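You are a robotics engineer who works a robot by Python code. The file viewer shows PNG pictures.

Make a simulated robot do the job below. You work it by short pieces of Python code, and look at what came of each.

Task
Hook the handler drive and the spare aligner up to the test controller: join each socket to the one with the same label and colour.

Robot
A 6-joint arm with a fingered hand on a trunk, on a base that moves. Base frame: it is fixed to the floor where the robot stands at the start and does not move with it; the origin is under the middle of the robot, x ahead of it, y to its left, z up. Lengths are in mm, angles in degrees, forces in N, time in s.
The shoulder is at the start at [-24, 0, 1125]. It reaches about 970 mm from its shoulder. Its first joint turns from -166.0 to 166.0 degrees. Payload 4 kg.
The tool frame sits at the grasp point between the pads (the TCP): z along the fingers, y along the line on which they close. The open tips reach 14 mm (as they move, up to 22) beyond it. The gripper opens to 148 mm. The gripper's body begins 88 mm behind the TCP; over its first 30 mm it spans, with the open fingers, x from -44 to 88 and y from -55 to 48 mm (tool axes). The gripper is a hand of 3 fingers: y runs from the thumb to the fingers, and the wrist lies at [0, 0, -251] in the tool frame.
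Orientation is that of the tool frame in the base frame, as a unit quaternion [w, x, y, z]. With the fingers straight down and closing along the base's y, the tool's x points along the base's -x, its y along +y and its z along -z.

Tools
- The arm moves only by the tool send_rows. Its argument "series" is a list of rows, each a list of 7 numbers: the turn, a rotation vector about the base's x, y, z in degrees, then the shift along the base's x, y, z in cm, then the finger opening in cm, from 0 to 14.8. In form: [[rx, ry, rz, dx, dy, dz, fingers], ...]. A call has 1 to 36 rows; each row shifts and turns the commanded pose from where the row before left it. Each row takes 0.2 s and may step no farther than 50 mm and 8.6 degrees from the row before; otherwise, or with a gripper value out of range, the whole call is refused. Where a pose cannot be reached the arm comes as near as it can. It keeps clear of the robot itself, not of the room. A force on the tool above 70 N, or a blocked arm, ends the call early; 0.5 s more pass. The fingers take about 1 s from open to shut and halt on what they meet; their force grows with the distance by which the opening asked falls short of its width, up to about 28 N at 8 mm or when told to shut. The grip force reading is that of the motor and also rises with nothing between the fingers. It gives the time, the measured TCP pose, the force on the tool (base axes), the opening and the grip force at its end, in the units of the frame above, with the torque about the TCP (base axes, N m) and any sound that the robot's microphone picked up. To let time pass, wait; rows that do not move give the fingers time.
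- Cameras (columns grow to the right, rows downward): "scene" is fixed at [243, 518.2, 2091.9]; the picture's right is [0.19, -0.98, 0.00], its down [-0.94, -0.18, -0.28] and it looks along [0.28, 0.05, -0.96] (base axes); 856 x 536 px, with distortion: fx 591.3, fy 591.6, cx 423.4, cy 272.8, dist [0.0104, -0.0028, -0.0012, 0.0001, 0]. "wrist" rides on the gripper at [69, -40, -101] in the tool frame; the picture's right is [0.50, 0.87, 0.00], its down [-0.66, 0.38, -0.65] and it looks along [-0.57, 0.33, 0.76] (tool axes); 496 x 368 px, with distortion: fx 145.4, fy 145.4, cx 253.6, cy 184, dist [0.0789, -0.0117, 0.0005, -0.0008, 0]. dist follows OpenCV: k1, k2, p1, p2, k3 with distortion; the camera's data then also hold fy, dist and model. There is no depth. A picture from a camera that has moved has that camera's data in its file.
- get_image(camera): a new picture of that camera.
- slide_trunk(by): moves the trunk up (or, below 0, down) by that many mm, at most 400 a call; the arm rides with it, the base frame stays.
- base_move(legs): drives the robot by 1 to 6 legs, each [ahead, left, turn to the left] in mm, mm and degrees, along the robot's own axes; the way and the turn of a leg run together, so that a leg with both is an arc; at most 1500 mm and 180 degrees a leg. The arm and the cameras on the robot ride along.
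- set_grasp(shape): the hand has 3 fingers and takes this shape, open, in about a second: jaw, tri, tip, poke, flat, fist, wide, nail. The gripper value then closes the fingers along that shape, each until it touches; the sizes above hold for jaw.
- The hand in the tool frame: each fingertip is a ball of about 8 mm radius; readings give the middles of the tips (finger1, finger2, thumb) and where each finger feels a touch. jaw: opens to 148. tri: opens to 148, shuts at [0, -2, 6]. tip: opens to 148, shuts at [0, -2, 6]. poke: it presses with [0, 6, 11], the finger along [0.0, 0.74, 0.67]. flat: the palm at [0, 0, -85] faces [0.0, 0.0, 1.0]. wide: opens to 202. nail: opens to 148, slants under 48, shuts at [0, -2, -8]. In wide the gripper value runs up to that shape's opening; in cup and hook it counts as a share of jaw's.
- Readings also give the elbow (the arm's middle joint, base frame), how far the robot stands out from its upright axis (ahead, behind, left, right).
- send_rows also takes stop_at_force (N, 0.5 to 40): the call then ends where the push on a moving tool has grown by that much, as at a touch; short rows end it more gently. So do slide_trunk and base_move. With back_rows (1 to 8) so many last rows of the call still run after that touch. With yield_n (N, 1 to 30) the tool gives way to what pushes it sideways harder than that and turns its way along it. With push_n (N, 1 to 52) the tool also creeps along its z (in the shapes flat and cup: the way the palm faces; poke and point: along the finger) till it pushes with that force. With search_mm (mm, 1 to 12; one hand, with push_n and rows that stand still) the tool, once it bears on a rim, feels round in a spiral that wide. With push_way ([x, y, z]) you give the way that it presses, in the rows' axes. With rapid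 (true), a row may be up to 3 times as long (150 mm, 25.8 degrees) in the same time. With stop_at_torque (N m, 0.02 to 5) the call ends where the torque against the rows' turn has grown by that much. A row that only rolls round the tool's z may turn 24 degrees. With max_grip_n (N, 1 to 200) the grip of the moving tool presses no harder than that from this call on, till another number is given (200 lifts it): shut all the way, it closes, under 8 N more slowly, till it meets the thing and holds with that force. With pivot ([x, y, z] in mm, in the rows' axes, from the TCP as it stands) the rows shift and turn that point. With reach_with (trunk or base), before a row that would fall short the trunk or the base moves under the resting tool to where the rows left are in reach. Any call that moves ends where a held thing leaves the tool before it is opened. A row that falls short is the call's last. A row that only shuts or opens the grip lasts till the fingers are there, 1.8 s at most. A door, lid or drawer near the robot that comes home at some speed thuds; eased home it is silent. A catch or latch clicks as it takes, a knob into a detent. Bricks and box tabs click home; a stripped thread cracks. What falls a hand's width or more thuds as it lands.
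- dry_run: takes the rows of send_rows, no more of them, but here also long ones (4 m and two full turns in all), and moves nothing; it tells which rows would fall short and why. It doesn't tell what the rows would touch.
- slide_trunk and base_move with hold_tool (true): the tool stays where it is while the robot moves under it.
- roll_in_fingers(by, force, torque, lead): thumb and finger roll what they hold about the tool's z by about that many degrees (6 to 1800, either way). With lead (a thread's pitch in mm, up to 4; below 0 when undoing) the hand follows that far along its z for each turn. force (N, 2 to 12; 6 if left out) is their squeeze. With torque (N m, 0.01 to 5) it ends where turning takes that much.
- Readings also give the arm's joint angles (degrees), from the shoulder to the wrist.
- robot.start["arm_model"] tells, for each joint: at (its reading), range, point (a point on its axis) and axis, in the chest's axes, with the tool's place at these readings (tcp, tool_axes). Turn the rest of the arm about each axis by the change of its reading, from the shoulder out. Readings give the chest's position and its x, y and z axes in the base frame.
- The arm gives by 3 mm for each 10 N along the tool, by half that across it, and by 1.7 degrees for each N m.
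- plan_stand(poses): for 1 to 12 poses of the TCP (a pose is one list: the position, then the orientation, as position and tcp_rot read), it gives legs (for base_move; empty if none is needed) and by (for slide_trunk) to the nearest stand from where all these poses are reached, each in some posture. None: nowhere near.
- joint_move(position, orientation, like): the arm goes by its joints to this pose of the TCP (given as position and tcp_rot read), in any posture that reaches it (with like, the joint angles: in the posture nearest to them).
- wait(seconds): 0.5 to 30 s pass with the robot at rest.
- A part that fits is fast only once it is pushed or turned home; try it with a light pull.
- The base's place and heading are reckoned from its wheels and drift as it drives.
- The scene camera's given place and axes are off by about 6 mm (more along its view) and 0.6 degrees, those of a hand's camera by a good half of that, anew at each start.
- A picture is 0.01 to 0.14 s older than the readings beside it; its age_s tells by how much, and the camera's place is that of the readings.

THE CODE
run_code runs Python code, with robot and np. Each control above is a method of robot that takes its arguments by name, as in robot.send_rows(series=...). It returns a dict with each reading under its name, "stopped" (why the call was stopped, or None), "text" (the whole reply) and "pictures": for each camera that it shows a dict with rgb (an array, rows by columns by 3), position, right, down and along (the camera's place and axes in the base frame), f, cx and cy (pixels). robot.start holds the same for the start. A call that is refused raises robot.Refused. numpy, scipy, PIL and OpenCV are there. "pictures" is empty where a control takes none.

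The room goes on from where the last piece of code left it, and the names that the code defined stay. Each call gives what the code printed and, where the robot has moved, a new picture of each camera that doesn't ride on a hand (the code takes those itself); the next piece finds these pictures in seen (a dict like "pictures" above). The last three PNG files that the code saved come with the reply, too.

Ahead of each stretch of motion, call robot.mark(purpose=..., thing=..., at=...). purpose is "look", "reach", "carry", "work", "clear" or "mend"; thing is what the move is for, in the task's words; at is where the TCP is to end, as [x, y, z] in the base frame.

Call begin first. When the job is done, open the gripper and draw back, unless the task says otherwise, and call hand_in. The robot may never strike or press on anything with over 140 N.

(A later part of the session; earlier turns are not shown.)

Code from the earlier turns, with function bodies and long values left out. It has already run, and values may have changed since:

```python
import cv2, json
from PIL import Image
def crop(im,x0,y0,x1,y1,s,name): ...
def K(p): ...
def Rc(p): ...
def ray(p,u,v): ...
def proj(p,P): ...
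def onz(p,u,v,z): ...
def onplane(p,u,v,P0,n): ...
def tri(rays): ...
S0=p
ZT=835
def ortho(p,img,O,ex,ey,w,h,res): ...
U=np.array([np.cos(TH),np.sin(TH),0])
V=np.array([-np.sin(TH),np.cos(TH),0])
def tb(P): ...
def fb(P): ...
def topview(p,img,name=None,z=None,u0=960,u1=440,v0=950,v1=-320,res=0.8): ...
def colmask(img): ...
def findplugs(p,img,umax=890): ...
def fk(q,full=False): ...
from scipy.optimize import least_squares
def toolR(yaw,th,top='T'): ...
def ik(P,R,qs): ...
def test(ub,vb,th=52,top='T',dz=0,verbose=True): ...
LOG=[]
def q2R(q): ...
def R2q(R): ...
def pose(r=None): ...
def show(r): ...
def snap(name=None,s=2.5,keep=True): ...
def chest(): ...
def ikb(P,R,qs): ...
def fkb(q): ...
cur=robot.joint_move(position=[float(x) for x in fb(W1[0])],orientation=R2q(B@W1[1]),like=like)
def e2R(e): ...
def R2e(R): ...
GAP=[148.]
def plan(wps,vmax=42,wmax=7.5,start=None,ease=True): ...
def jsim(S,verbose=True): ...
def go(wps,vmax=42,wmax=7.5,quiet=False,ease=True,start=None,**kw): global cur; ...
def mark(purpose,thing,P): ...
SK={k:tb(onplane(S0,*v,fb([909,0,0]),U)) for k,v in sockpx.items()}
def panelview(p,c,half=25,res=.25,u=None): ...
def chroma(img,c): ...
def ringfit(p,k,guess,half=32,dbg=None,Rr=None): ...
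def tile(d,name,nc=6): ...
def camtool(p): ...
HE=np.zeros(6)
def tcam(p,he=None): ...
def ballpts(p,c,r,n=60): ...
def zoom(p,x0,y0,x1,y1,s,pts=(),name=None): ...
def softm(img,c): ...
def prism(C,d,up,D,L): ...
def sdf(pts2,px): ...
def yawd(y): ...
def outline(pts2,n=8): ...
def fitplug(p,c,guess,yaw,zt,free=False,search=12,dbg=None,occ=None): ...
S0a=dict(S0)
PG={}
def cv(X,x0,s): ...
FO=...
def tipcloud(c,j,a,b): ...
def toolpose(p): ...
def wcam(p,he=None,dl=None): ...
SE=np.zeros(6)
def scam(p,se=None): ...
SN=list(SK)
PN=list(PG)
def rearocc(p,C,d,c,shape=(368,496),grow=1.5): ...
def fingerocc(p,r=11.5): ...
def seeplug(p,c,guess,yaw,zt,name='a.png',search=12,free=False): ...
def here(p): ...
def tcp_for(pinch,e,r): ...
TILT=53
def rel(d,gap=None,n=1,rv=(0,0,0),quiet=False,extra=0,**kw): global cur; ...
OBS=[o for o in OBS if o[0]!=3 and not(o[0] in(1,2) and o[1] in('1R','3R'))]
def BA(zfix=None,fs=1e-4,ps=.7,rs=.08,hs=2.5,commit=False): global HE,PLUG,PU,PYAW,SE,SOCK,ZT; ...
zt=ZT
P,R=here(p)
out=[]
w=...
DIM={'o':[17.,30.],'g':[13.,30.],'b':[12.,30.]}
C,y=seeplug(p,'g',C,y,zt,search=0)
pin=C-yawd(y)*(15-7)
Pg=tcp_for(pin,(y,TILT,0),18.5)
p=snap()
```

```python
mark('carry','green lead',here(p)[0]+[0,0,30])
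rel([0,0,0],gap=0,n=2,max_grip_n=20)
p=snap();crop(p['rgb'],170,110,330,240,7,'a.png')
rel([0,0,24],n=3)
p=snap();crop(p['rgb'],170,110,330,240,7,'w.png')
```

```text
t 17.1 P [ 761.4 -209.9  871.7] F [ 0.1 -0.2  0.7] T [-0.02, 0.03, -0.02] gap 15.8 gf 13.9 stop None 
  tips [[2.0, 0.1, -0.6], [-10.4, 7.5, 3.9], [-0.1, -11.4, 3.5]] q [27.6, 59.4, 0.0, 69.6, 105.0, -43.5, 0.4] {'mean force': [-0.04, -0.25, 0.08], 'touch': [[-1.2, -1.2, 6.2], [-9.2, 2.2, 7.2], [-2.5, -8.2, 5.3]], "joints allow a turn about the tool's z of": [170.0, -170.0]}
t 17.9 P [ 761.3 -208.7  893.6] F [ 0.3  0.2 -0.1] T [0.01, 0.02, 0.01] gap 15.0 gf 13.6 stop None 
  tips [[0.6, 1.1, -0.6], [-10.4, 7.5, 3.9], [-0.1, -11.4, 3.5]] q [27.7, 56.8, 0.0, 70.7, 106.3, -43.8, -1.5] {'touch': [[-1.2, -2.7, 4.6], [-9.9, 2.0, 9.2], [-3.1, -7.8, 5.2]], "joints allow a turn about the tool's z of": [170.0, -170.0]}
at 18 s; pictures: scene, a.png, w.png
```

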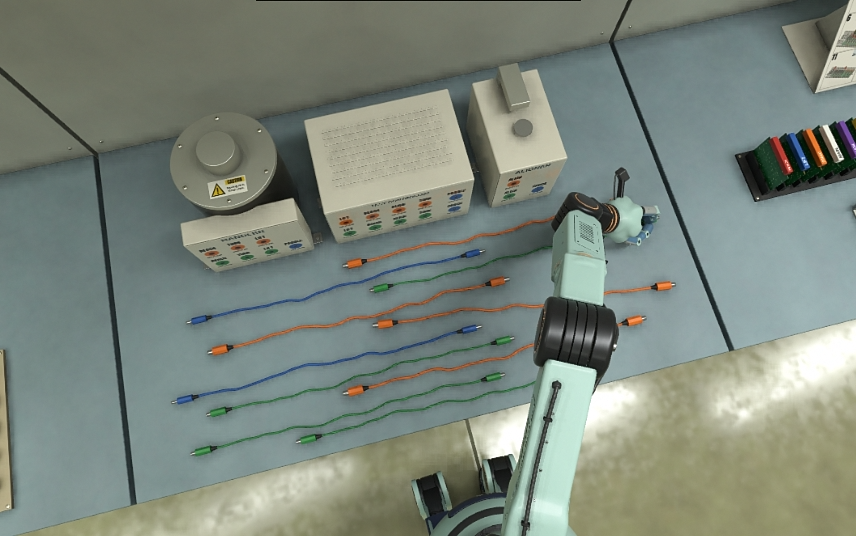

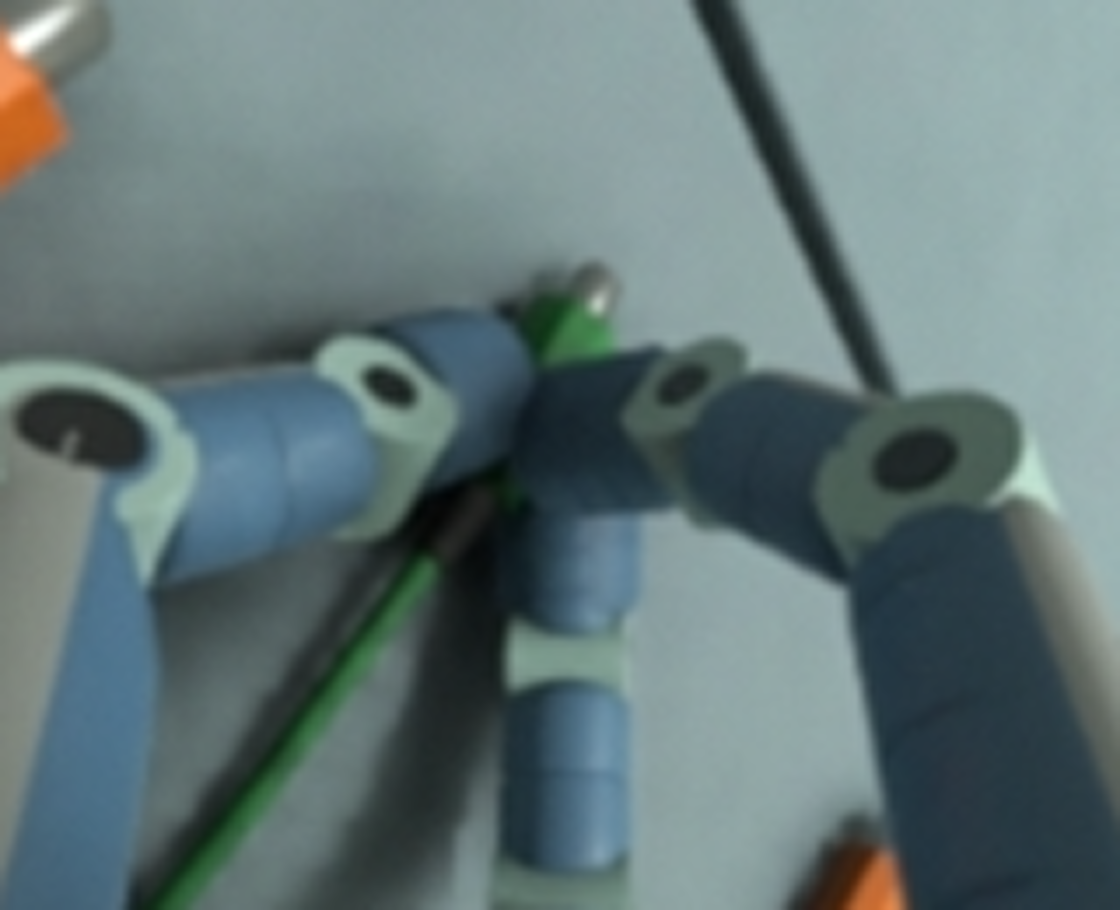

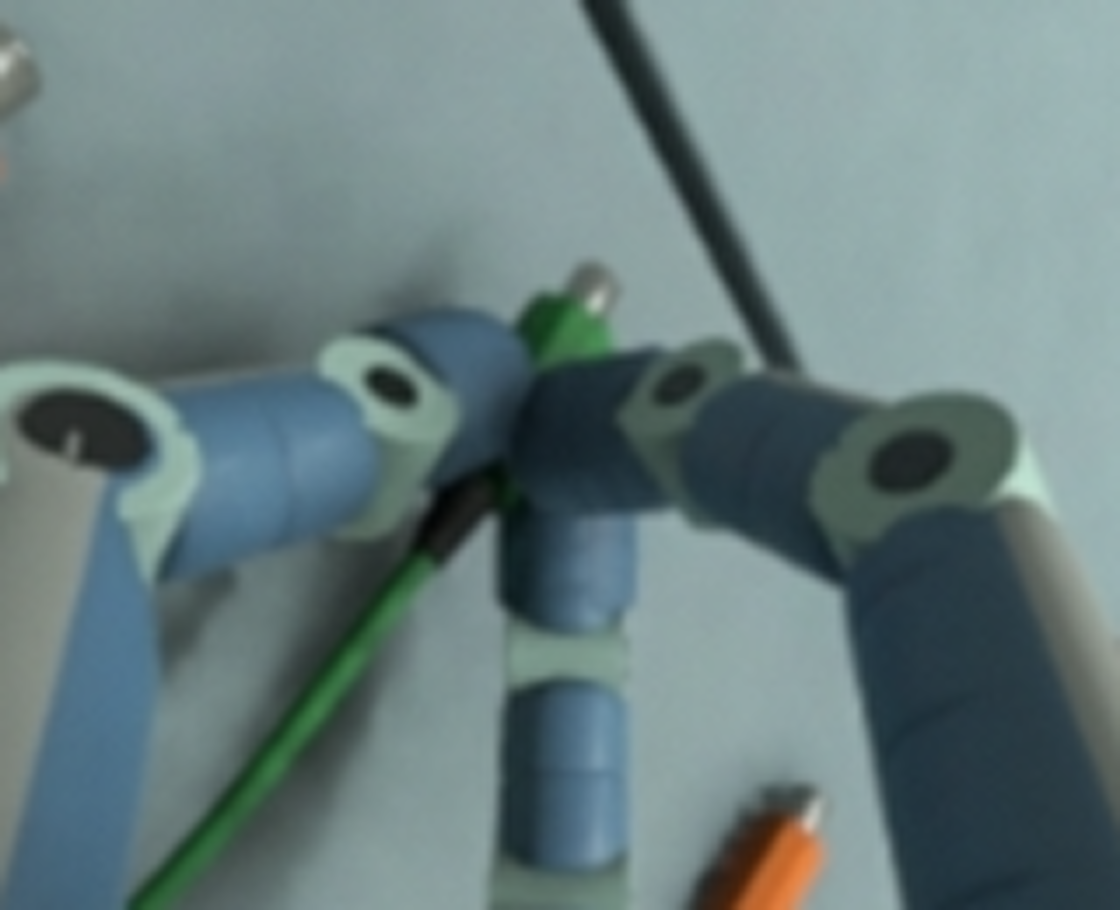

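```python
NB=e2R([0,TILT,0])     # tool -> (forward,left,up)
PIN={'o':10.,'g':7.6,'b':6.2}
def circ(C,d,r,n=20):
    s=np.cross(d,[.1,.2,1.]);s/=np.linalg.norm(s);t=np.cross(d,s);an=np.linspace(0,2*np.pi,n,endpoint=False)
    return C+r*(np.outer(np.cos(an),s)+np.outer(np.sin(an),t))
def axis_of(x):
    a,b=np.radians(x[3:5]);return NB.T@x[:3],NB.T@np.array([np.cos(a)*np.cos(b),np.sin(a)*np.cos(b),np.sin(b)])
def plugparts(C,d,c):
    D,L=DIM[c];rp=PIN[c]/2
    return [np.vstack([circ(C+d*15,d,rp),circ(C+d*24.5,d,rp),circ(C+d*27,d,rp*.6)]),np.vstack([circ(C+d*15,d,D/2*1.04),circ(C-d*15,d,D/2*1.04)]),np.vstack([circ(C-d*15,d,D*.31),circ(C-d*27,d,D*.2)])]
BOX=(205,125,295,215);ZS=12
def unz(X,Y,box=None,s=None): box=box or BOX;s=s or ZS;return np.array([cv(X,box[0],s),cv(Y,box[1],s)])
def grid(c):
    for x in range(0,c.shape[1],100): cv2.line(c,(x,0),(x,8),(255,255,255));cv2.putText(c,str(x),(x+2,18),0,.4,(255,255,255))
    for x in range(100,c.shape[0],100): cv2.line(c,(0,x),(8,x),(255,255,255));cv2.putText(c,str(x),(10,x+4),0,.4,(255,255,255))
    return c
def bright(p,g=.7): q=dict(p);q['rgb']=(255*(p['rgb']/255.)**g).astype(np.uint8);return q
def snapavg(n=4):
    p=snap();p['rgb']=np.mean([p['rgb']]+[snap(keep=False)['rgb'] for i in range(n-1)],0).round().astype(np.uint8);return p
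p=snapavg()
Image.fromarray(grid(zoom(bright(p),*BOX,ZS))).save('a.png')
print([NB@np.array(t) for t in cur['fingertips']],[NB@np.array(t) for t in cur['touch']],NB@tcam(p)['position'])
crop(seen['scene']['rgb'],610,175,690,265,10,'b.png')
```

```text
[array([ 0.2, -0.7,  1.2]), array([ -0. , -11.7,  -6.5]), array([-0.7,  9.8, -6.7])] [array([ 2.2,  1.7, -4.7]), array([  2.8,  -6.7, -11.6]), array([ 0.2,  5.2, -8.4])] [-58.6  65.9  96.9]
at 18 s; pictures: a.png, b.png
```

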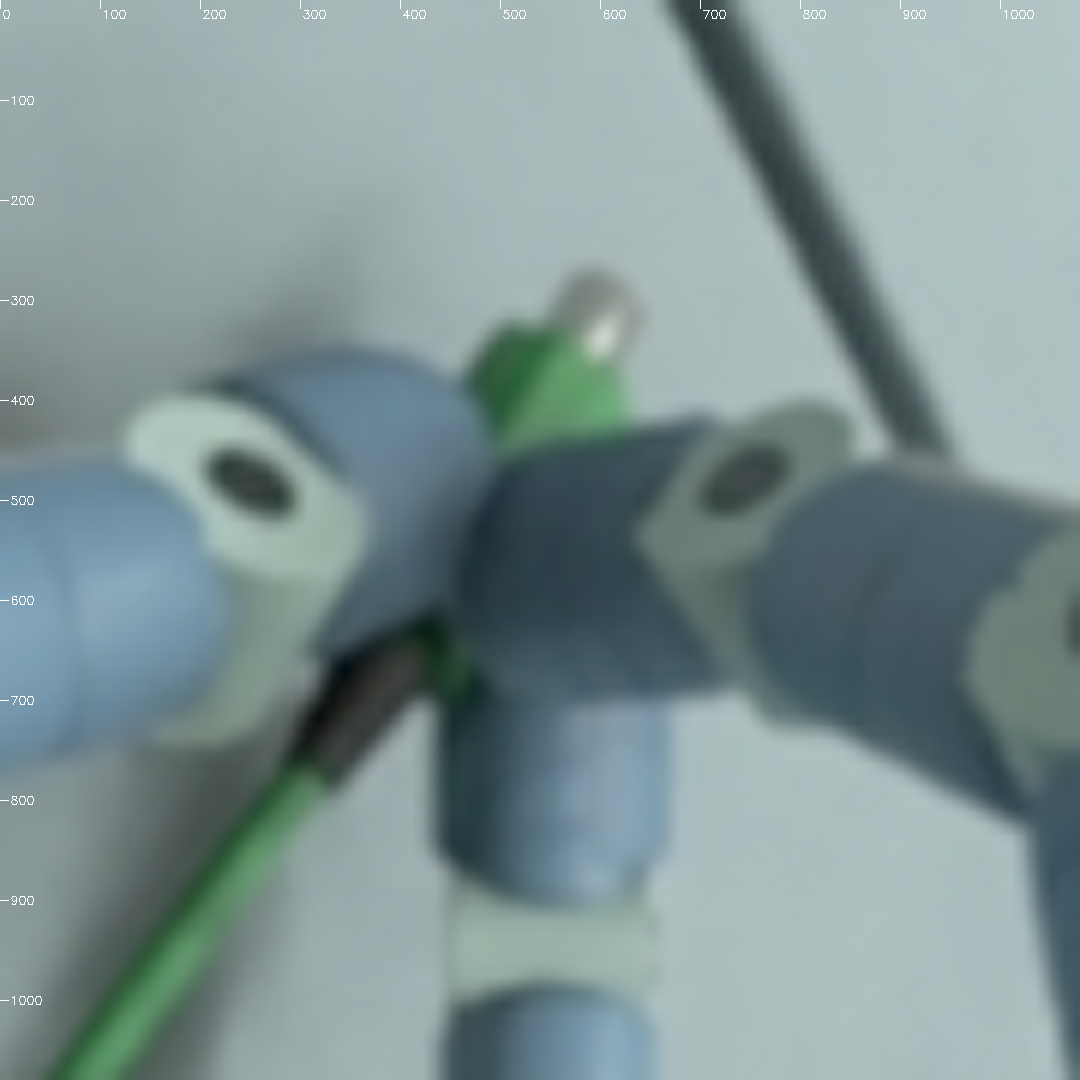

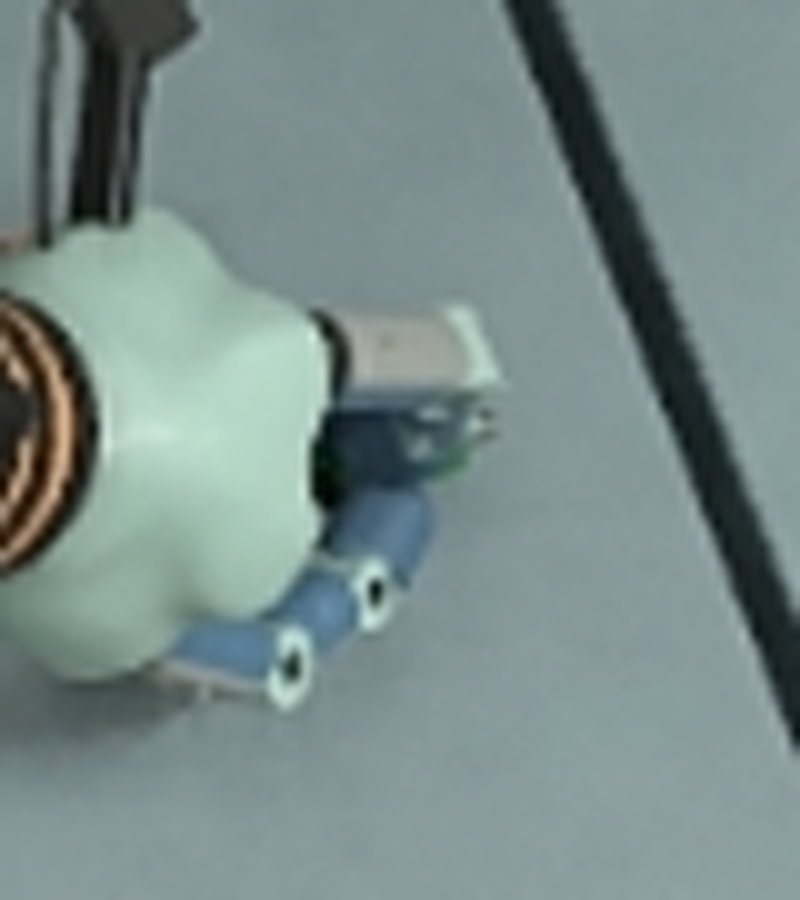

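```python
def fithand(p,c,tipXY,sleeveXY,extra=None,name='a.png',x0=(6,-1,-12,0,0),yawsd=5,pitsd=8):
    t=tcam(p);a=unz(*tipXY);b=None if sleeveXY is None else unz(*sleeveXY);D=DIM[c][0]
    tips=np.array(p['state']['fingertips']);tch=[np.array(v) for v in p['state'].get('touch',[]) if v is not None]
    def f(x):
        C,d=axis_of(x);o=[(proj(t,C+d*24)[0]-a)/.35]
        if b is not None: o.append((proj(t,C-d*27)[0]-b)/.4)
        dist=lambda P:np.linalg.norm(np.cross(P-C,d))
        o.append([(dist(v)-D/2)/1.5 for v in tch])
        ds=[dist(v) for v in tips];o.append([(ds[1]-ds[2])/1.2,((ds[1]+ds[2])/2-D/2-6.5)/1.2])
        o.append([x[3]/yawsd,x[4]/pitsd])
        if extra: o.append(extra(C,d))
        return np.concatenate(o)
    s=least_squares(f,np.array(x0,float));x=s.x;C,d=axis_of(x)
    cov=np.linalg.inv(s.jac.T@s.jac)
    print('centre f,l,h',x[:3],'yaw,pitch',x[3:],'sd',np.sqrt(np.diag(cov)),'tip',NB@(C+27*d),'res',s.fun)
    if name: Image.fromarray(grid(zoom(bright(p),*BOX,ZS,np.vstack([outline(proj(t,q),2) for q in plugparts(C,d,c)])))).save(name)
    return x
xh=fithand(p,'g',(596,312),(315,778))
```

```text
centre f,l,h [  7.7   0.3 -13.9] yaw,pitch [ 3.3 -6.1] sd [0.4 0.4 0.7 0.8 1. ] tip [ 34.5   1.8 -16.8] res [ 0.3  0.1  0.3  0.2  1.5  0.3  0.4  1.2 -0.4  0.7 -0.8]
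at 18 s; pictures: a.png
```

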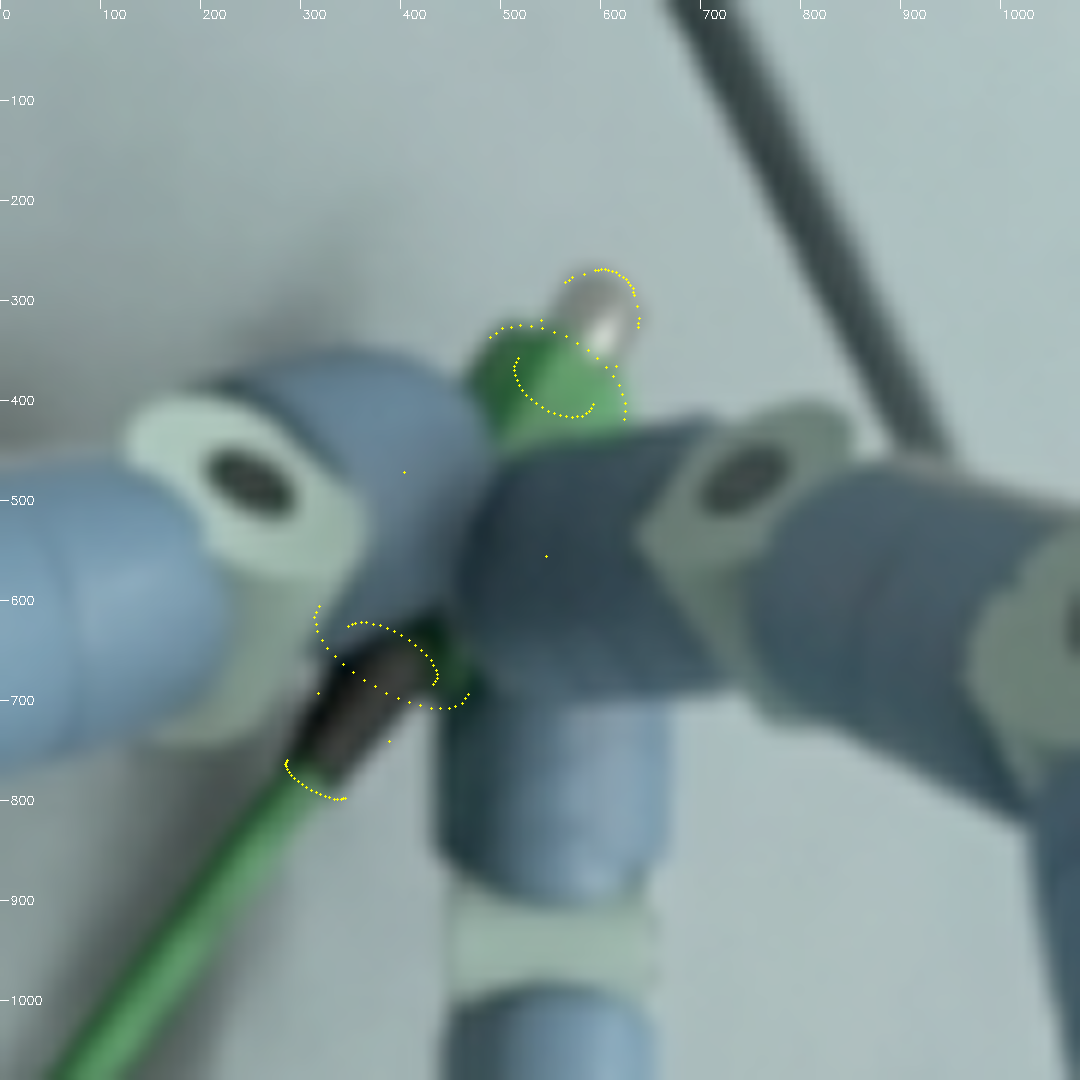

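```python
def insert_pose(xh,S,back):
    """TCP pose that puts the pin's tip 'back' mm in front of socket S, axis along +u"""
    e=np.array([-xh[3],TILT-xh[4],0.]);C,d=axis_of(xh)
    for i in range(5):
        a=e2R(e)@d;e[0]-=np.degrees(np.arctan2(a[1],a[0]));e[1]-=np.degrees(np.arcsin(a[2]))
    return np.array(S)-[back,0,0]-e2R(e)@(C+27*d),e
KEY='A_ALIGN_g';Pi,ei=insert_pose(xh,SOCK[KEY],12);print(Pi,ei)
wps=[([765,-130,925],(-62,64),0),([790,0,925],(-22,64),0),(Pi,ei,0,.7)]
print(jsim(plan(wps,36,7,start=here(p))[1],False))
mark('carry','green lead',Pi)
go(wps,36,7,start=here(p))
p=snapavg();crop(p['rgb'],0,0,496,368,2.5,'w.png')
Image.fromarray(grid(zoom(bright(p),*BOX,ZS))).save('a.png')
def scenezoom(P,name,h=22,s=16,pts=()):
    sp=scam(robot.get_image(camera='scene')['pictures']['scene']);c=proj(sp,fb(P))[0].round().astype(int)
    box=(c[0]-h,c[1]-h,c[0]+h,c[1]+h);Image.fromarray(grid(zoom(bright(sp),*box,s,proj(sp,fb(pts)) if len(pts) else ()))).save(name);return sp,box
P,R=here(p);C,d=axis_of(xh)
sp,sbox=scenezoom(SOCK[KEY]-[20,0,0],'b.png',pts=[SOCK[KEY],P+R@(C+27*d),P+R@(C+15*d)])
print(ringfit(wcam(p),KEY,SOCK[KEY]))
```

```text
[836.1  62.4 910.4] [-3.2 59.1  0. ]
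(np.float64(14.0), np.float64(0.0), np.float64(41.0), array([ 26.,  41., 110., -33., -41.,  77.]))
t 21.0 P [803.1  26.7 923.3] F [-0.4 -0.2 -0.7] T [0.03, -0.03, -0.01] gap 1.0 gf 0.1 stop stopped in row 14: the held thing left the tool; the commanded pose is now the measured one 
  tips [[6.0, 2.6, 6.5], [-7.7, 5.0, 6.5], [0.7, -10.2, 6.1]] q [27.2, 39.4, 0.0, 116.9, -17.1, -47.4, 69.0] {"joints allow a turn about the tool's z of": [100.0, -240.0], 'stopped in row 14': 'the held thing left the tool; the commanded pose is now the measured one'}
(array([884.3,  62.2, 897.9]), np.float64(13.244408447240607), np.float64(0.05876312401632965), 1.0, array([230.3,  88.6]))
at 21 s; pictures: scene, w.png, a.png, b.png
```

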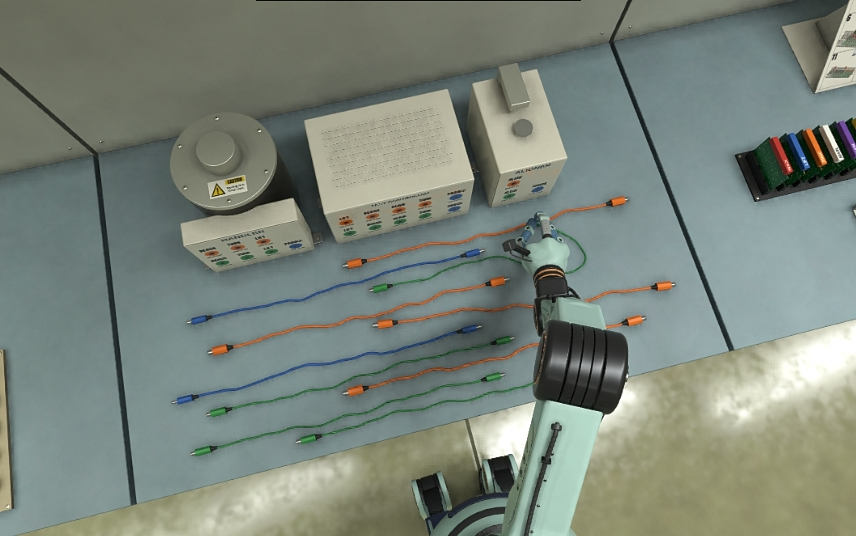

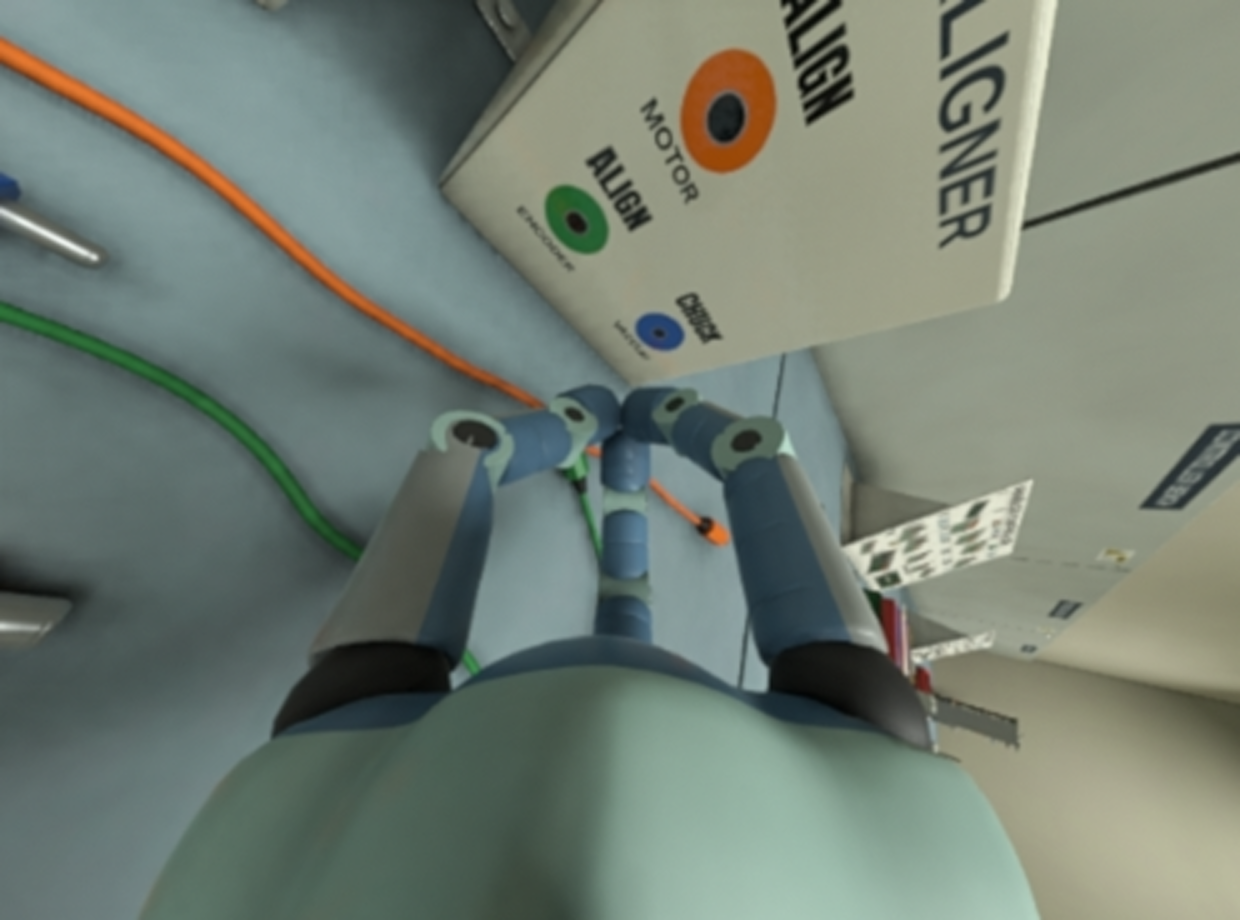

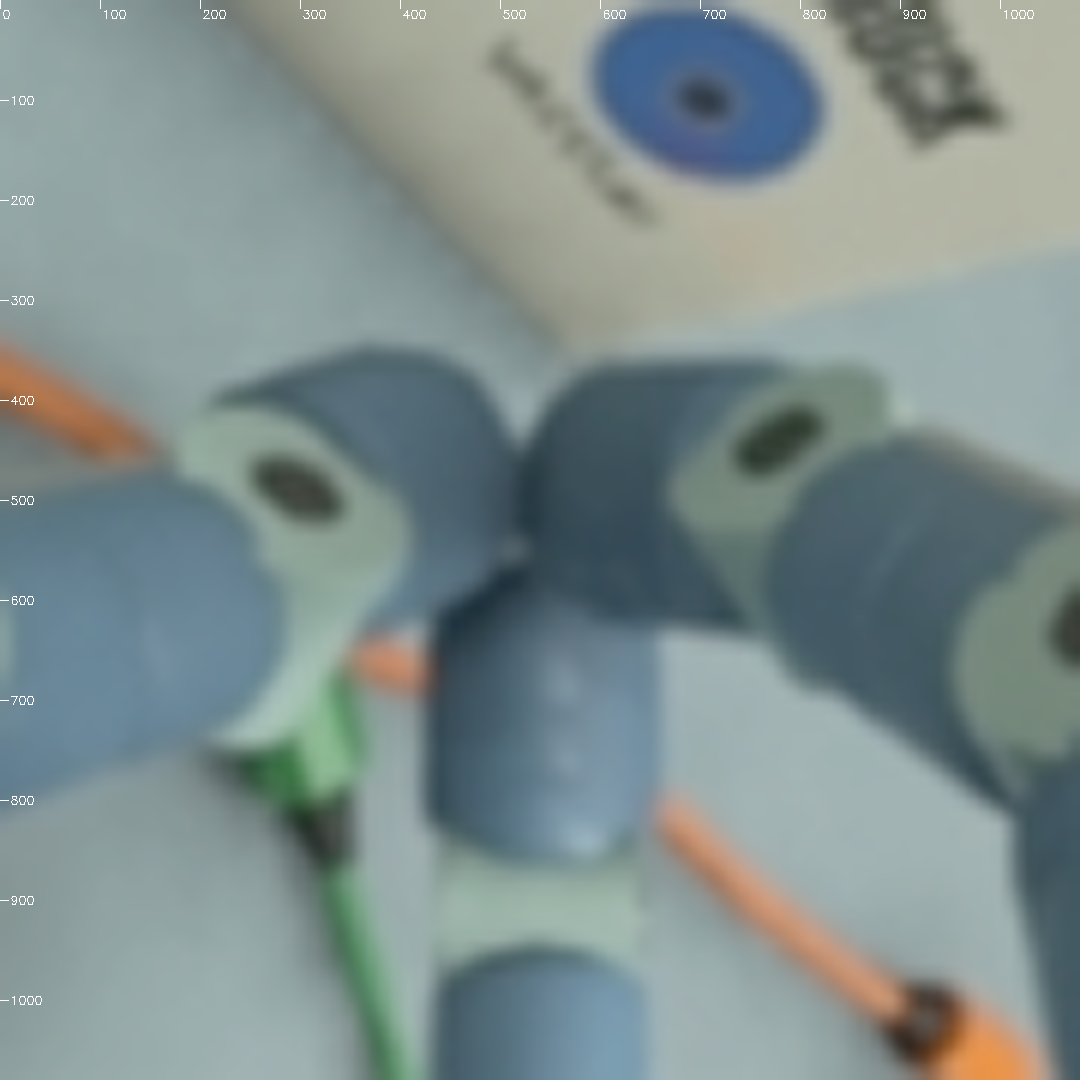

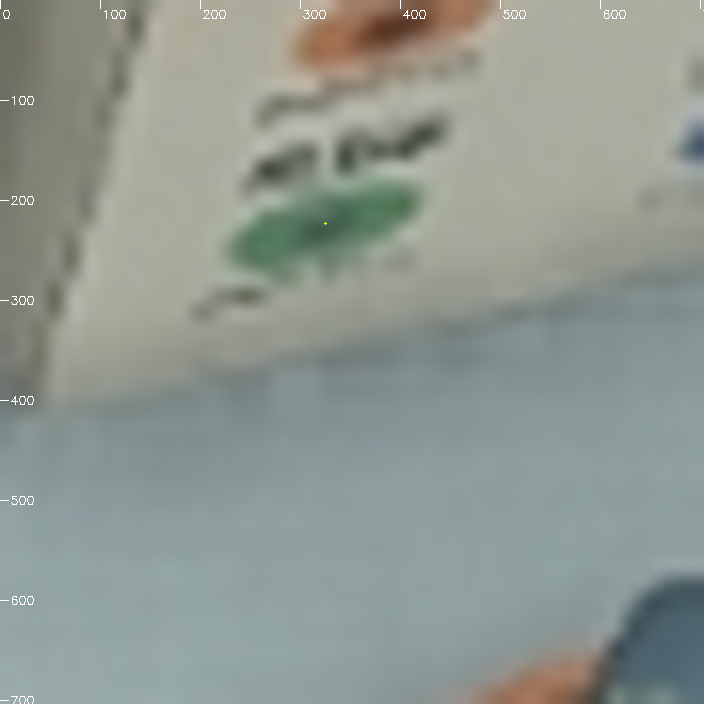

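```python
w=wcam(p)
a=tb(onz(w,*unz(328,865),ZT+6.5));b=tb(onz(w,*unz(305,780),ZT+6.5));c_=tb(onz(w,*unz(390,1070),ZT+3));print(a,b,c_)
topview(w,p['rgb'],'a.png',z=ZT+6.5,u0=900,u1=650,v0=200,v1=-200,res=.4)
topview(scam(seen['scene']),seen['scene']['rgb'],'b.png',z=ZT+6.5)
for k in ['A_ALIGN_o','A_ALIGN_g','A_X_b']: print(k,ringfit(w,k,SOCK[k])[:4],SOCK[k])
```

```text
[799.7 -20.5 855.7] [807.1 -13.1 855.7] [782.2 -43.3 852.2]
A_ALIGN_o (array([884.3,  62. , 962.5]), np.float64(13.320006984000901), np.float64(0.05430272090910775), 1.0) [884.3  62.2 962.4]
A_ALIGN_g (array([884.3,  62.2, 897.9]), np.float64(13.244408447240607), np.float64(0.05876312401632965), 1.0) [884.3  62.2 897.4]
A_X_b (array([884.3,  -1.1, 897.9]), np.float64(13.133330938684287), np.float64(0.11227554032889799), 0.9722222222222222) [884.3  -1.4 897.4]
at 21 s; pictures: a.png, b.png
```

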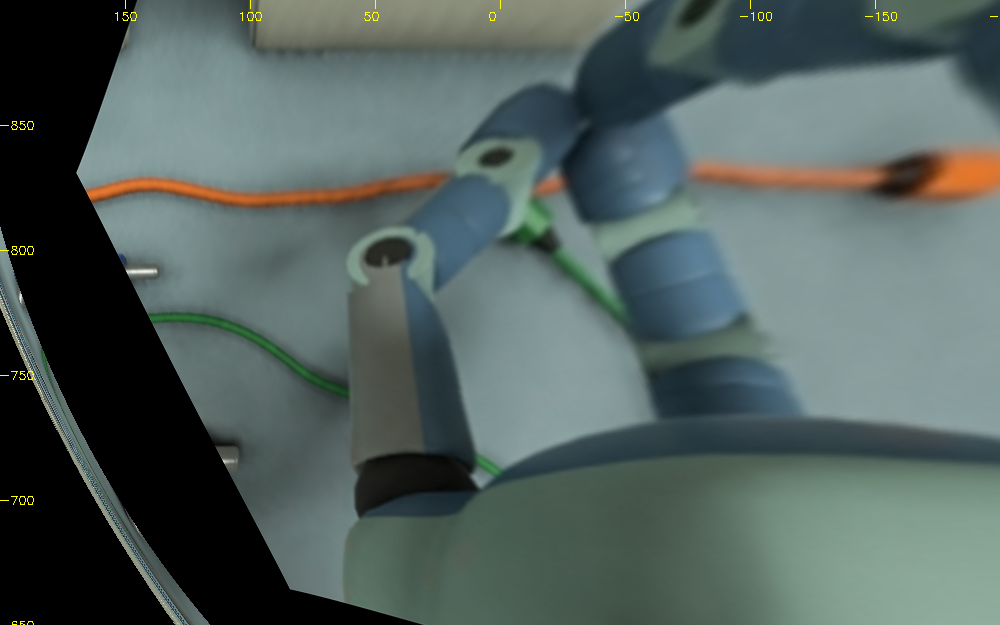

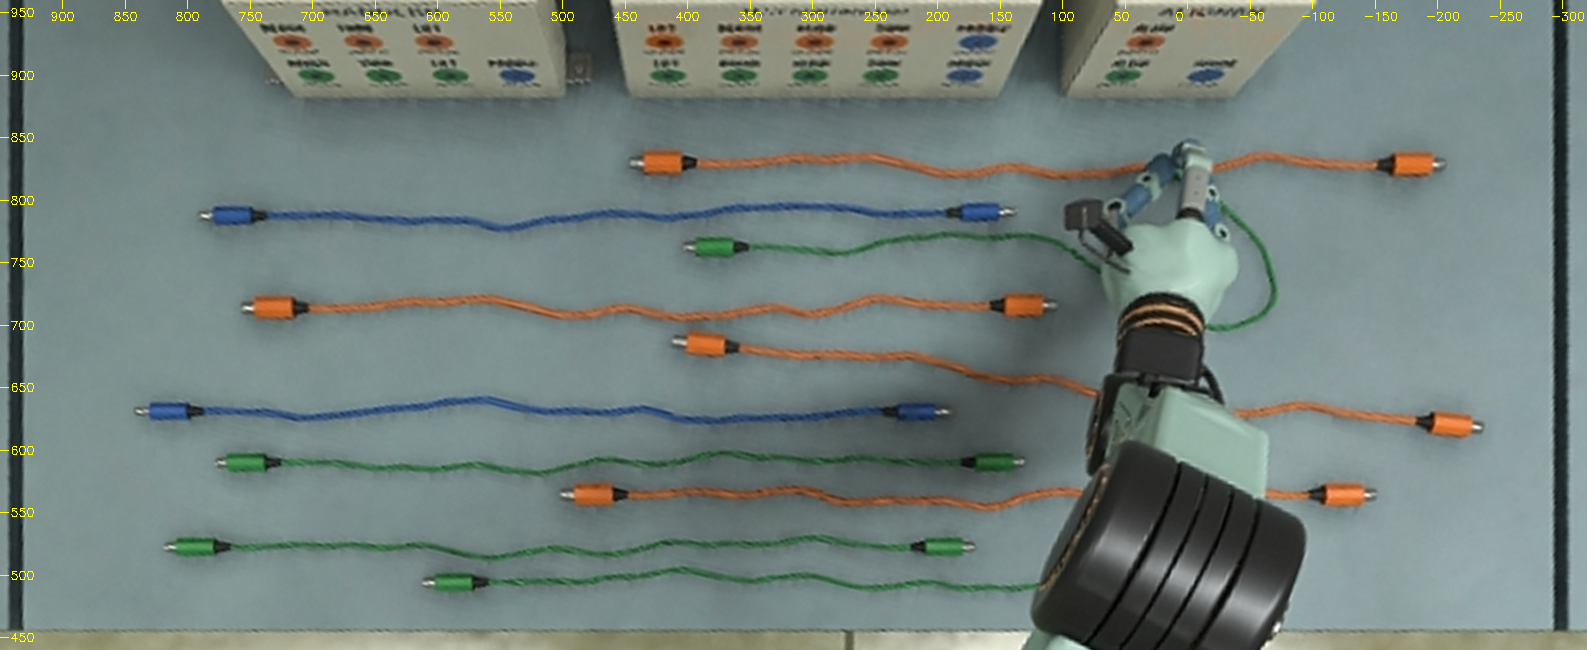

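```python
TILT=55;NB=e2R([0,TILT,0])
y=48;C=np.array([818,-0.5,ZT+6.5]);e=(y,TILT,3)
pin=C-yawd(y)*(8+22);pin[2]=ZT+9+20
Ph=tcp_for(pin,e,23);print(Ph)
GAP[0]=1
wps=[([795,5,925],(10,64),25),(Ph,e,32)]
print(jsim(plan(wps,36,7.5,start=here(p))[1],False))
mark('mend','green lead',Ph)
go(wps,36,7.5,start=here(p))
p=snapavg();crop(p['rgb'],100,40,400,280,4.5,'w.png')
C,y=seeplug(p,'g',C,y,ZT,search=9)
```

```text
[799.4 -22.2 891.2]
(np.float64(14.0), np.float64(0.0), np.float64(49.0), array([  45.,   64.,   60., -116.,  -75.,  117.]))
t 23.5 P [801.  -20.5 891.6] F [-0.1 -1.  -0.4] T [0.02, -0.01, 0.0] gap 30.6 gf 0.1 stop None 
  tips [[20.2, 12.3, 5.6], [-21.2, 11.6, 6.2], [0.7, -23.1, 5.9]] q [44.5, 63.5, 0.0, 60.4, -115.8, -74.3, 116.5] {"joints allow a turn about the tool's z of": [50.0, -290.0]}
plug [819.5   0.2 855.7] 50.6 [] 0.081
at 24 s; pictures: scene, w.png, a.png
```

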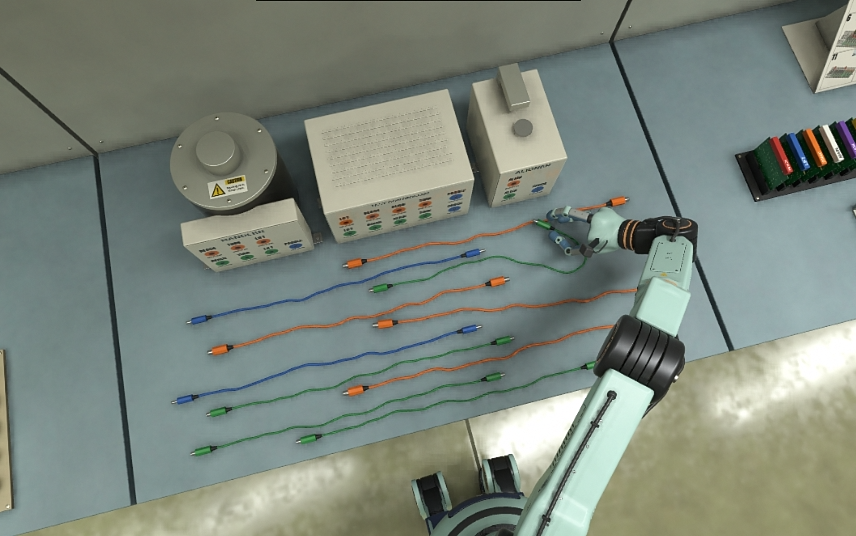

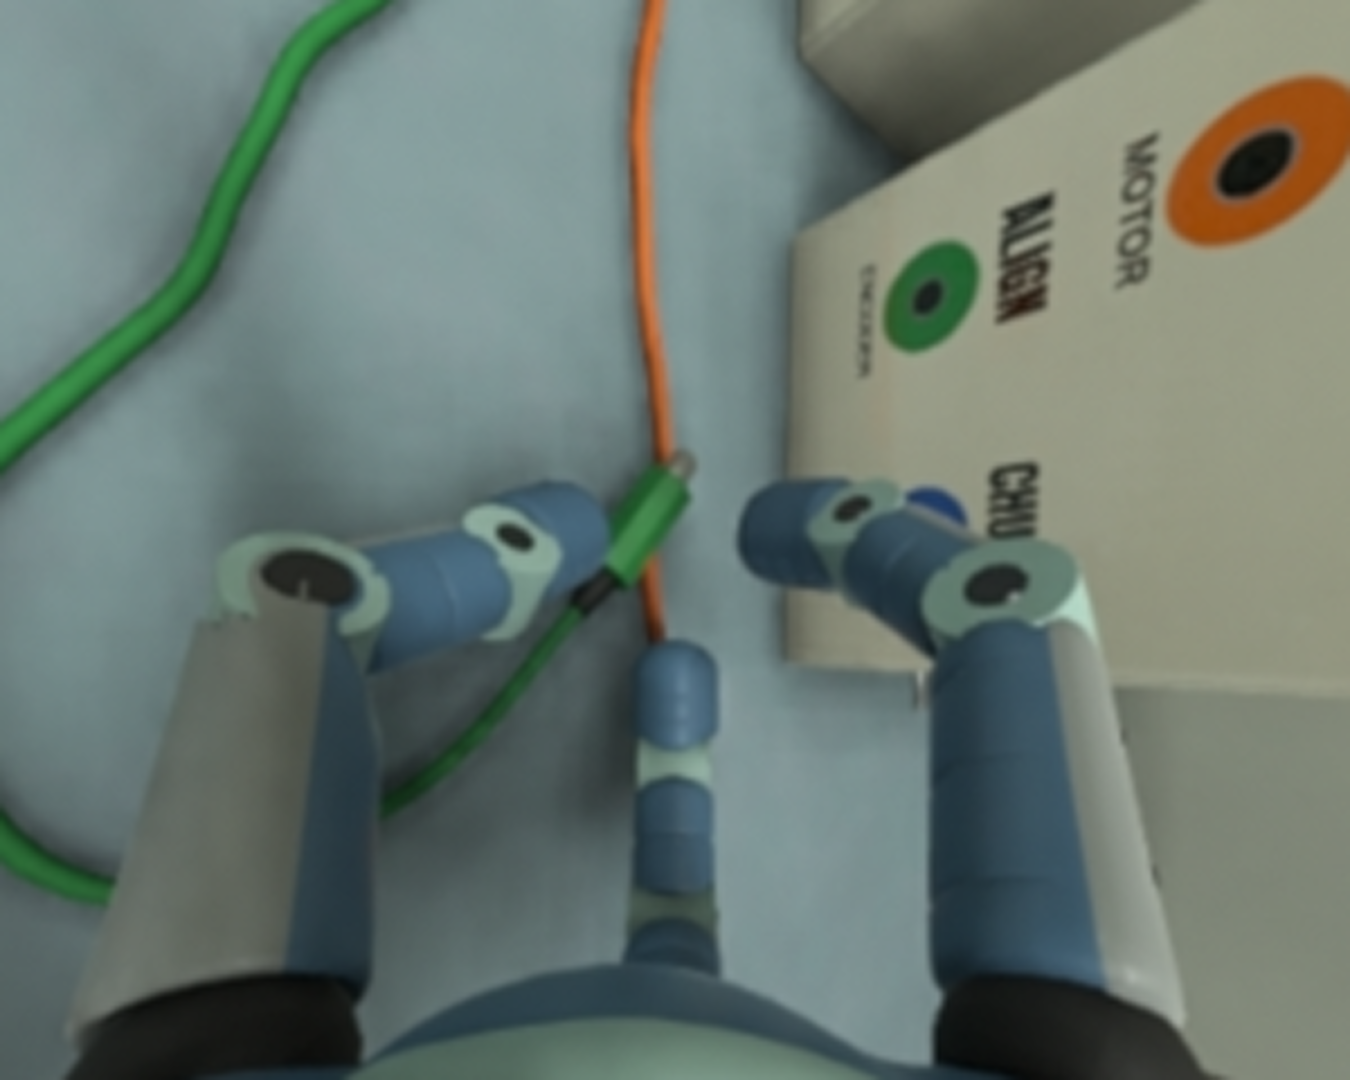

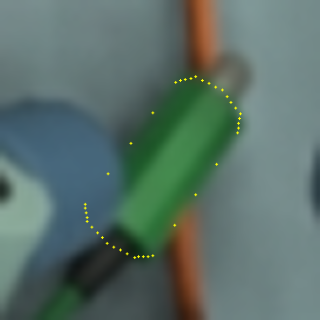

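```python
def sceneavg(n=3):
    s=scam(robot.get_image(camera='scene')['pictures']['scene']);s['rgb']=np.mean([s['rgb']]+[robot.get_image(camera='scene')['pictures']['scene']['rgb'] for i in range(n-1)],0).round().astype(np.uint8);return s
sp=sceneavg();w=wcam(p);out=[]
for dz in (0,4):
    row=[]
    for cam in (w,sp):
        o=ortho(cam,bright(cam)['rgb'],fb([860,40,ZT+6.5+dz]),-V,-U,500,500,.18);row.append(grid(o))
    out.append(np.hstack(row))
Image.fromarray(np.vstack(out)).save('a.png')
```

```text
at 24 s; pictures: a.png
```

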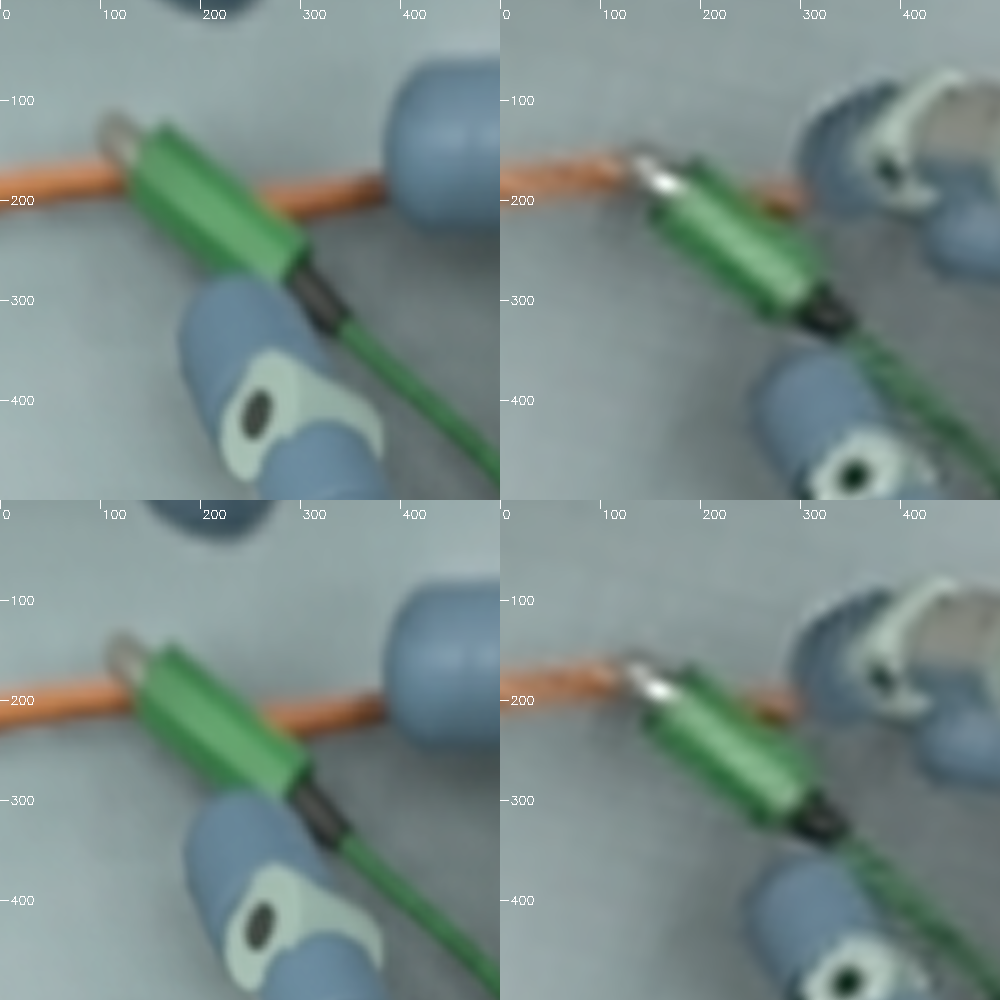

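```python
y=52;e=(y,TILT,3);pin=np.array([812.3,-6.5,ZT+10.3])
Pg=tcp_for(pin,e,22.5);print(Pg)
mark('mend','green lead',Pg)
go([(Pg-yawd(y)*20+[0,0,1],e,32),(Pg-yawd(y)*3,e,32)],vmax=9,wmax=4,start=here(p))
p=snapavg();crop(p['rgb'],150,90,350,250,5,'w.png')
C,y2=seeplug(p,'g',[818,0],y,ZT,search=6)
P,R=here(p);print([P+R@np.array(t) for t in cur['fingertips']])
```

```text
[813.6  -5.9 872.3]
t 24.9 P [811.8  -8.9 872.9] F [-0.2 -0.7  1.4] T [-0.02, -0.0, -0.01] gap 30.7 gf 0.0 stop None 
  tips [[20.2, 12.3, 5.6], [-19.8, 11.7, 6.5], [0.7, -23.1, 5.9]] q [42.7, 68.2, 0.0, 53.2, -117.8, -76.7, 117.8] {'touch': [None, [-26.4, 11.0, 10.6], None], "joints allow a turn about the tool's z of": [50.0, -290.0]}
plug [817.6  -0.5 855.7] 55.5 [] 0.089
[array([824.4,   4.5, 888.5]), array([826.5, -21.9, 858.5]), array([794.6,   2.7, 861.3])]
at 25 s; pictures: scene, w.png, a.png
```

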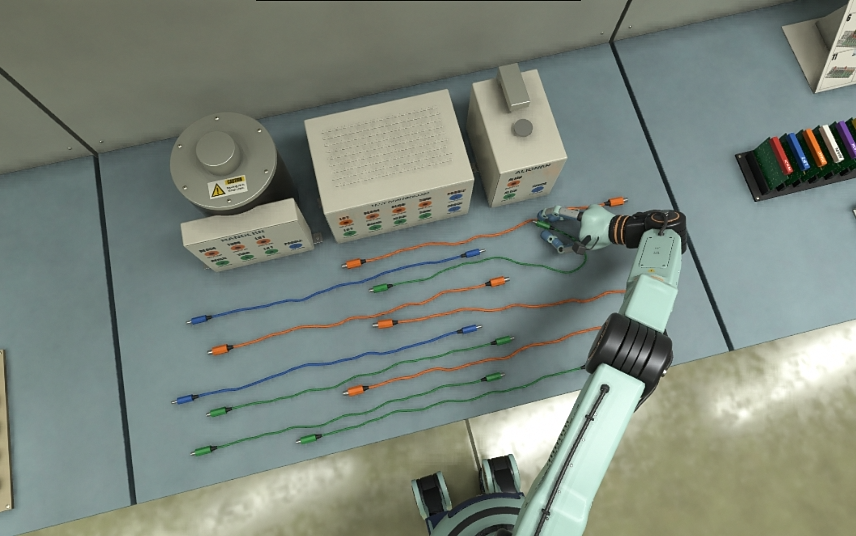

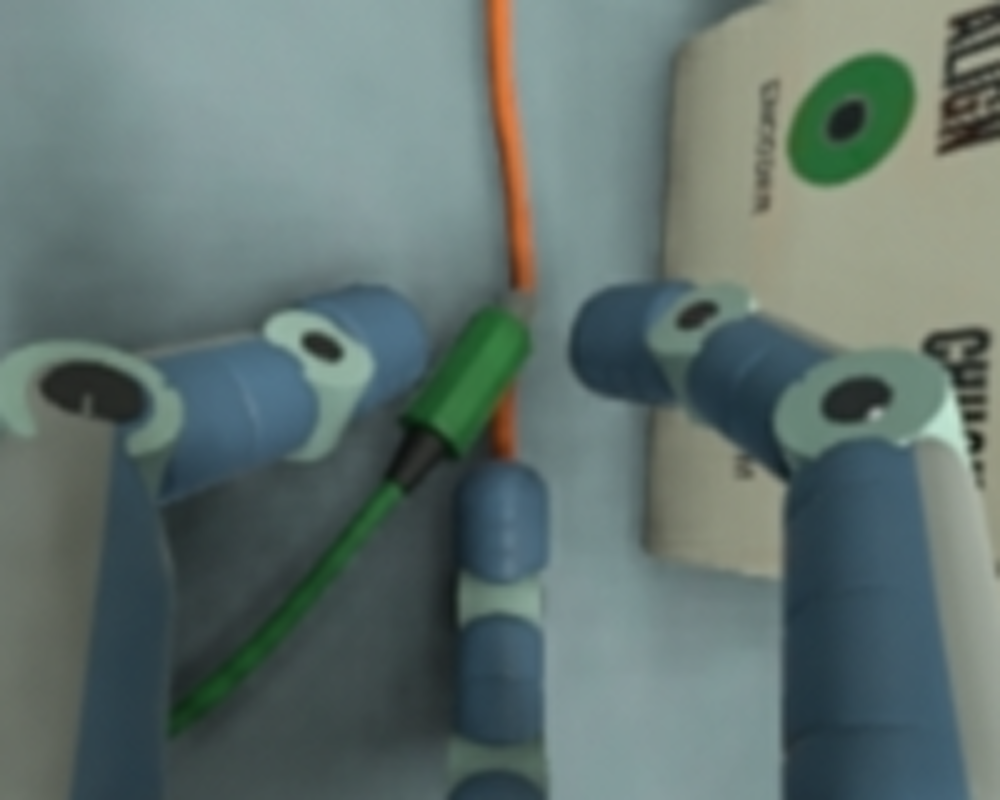

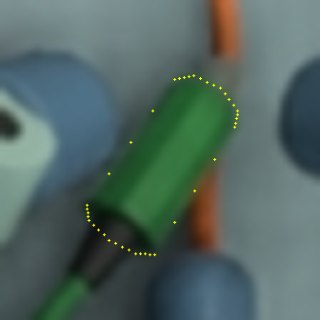

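```python
sp=sceneavg();w=wcam(p);out=[]
for cam in (w,sp,scam(S0a)):
    out.append(ortho(cam,bright(cam)['rgb'],fb([870,80,ZT+2.5]),-V,-U,1400,400,.2))
Image.fromarray(np.vstack(out)).save('a.png')
```

```text
at 25 s; pictures: a.png
```

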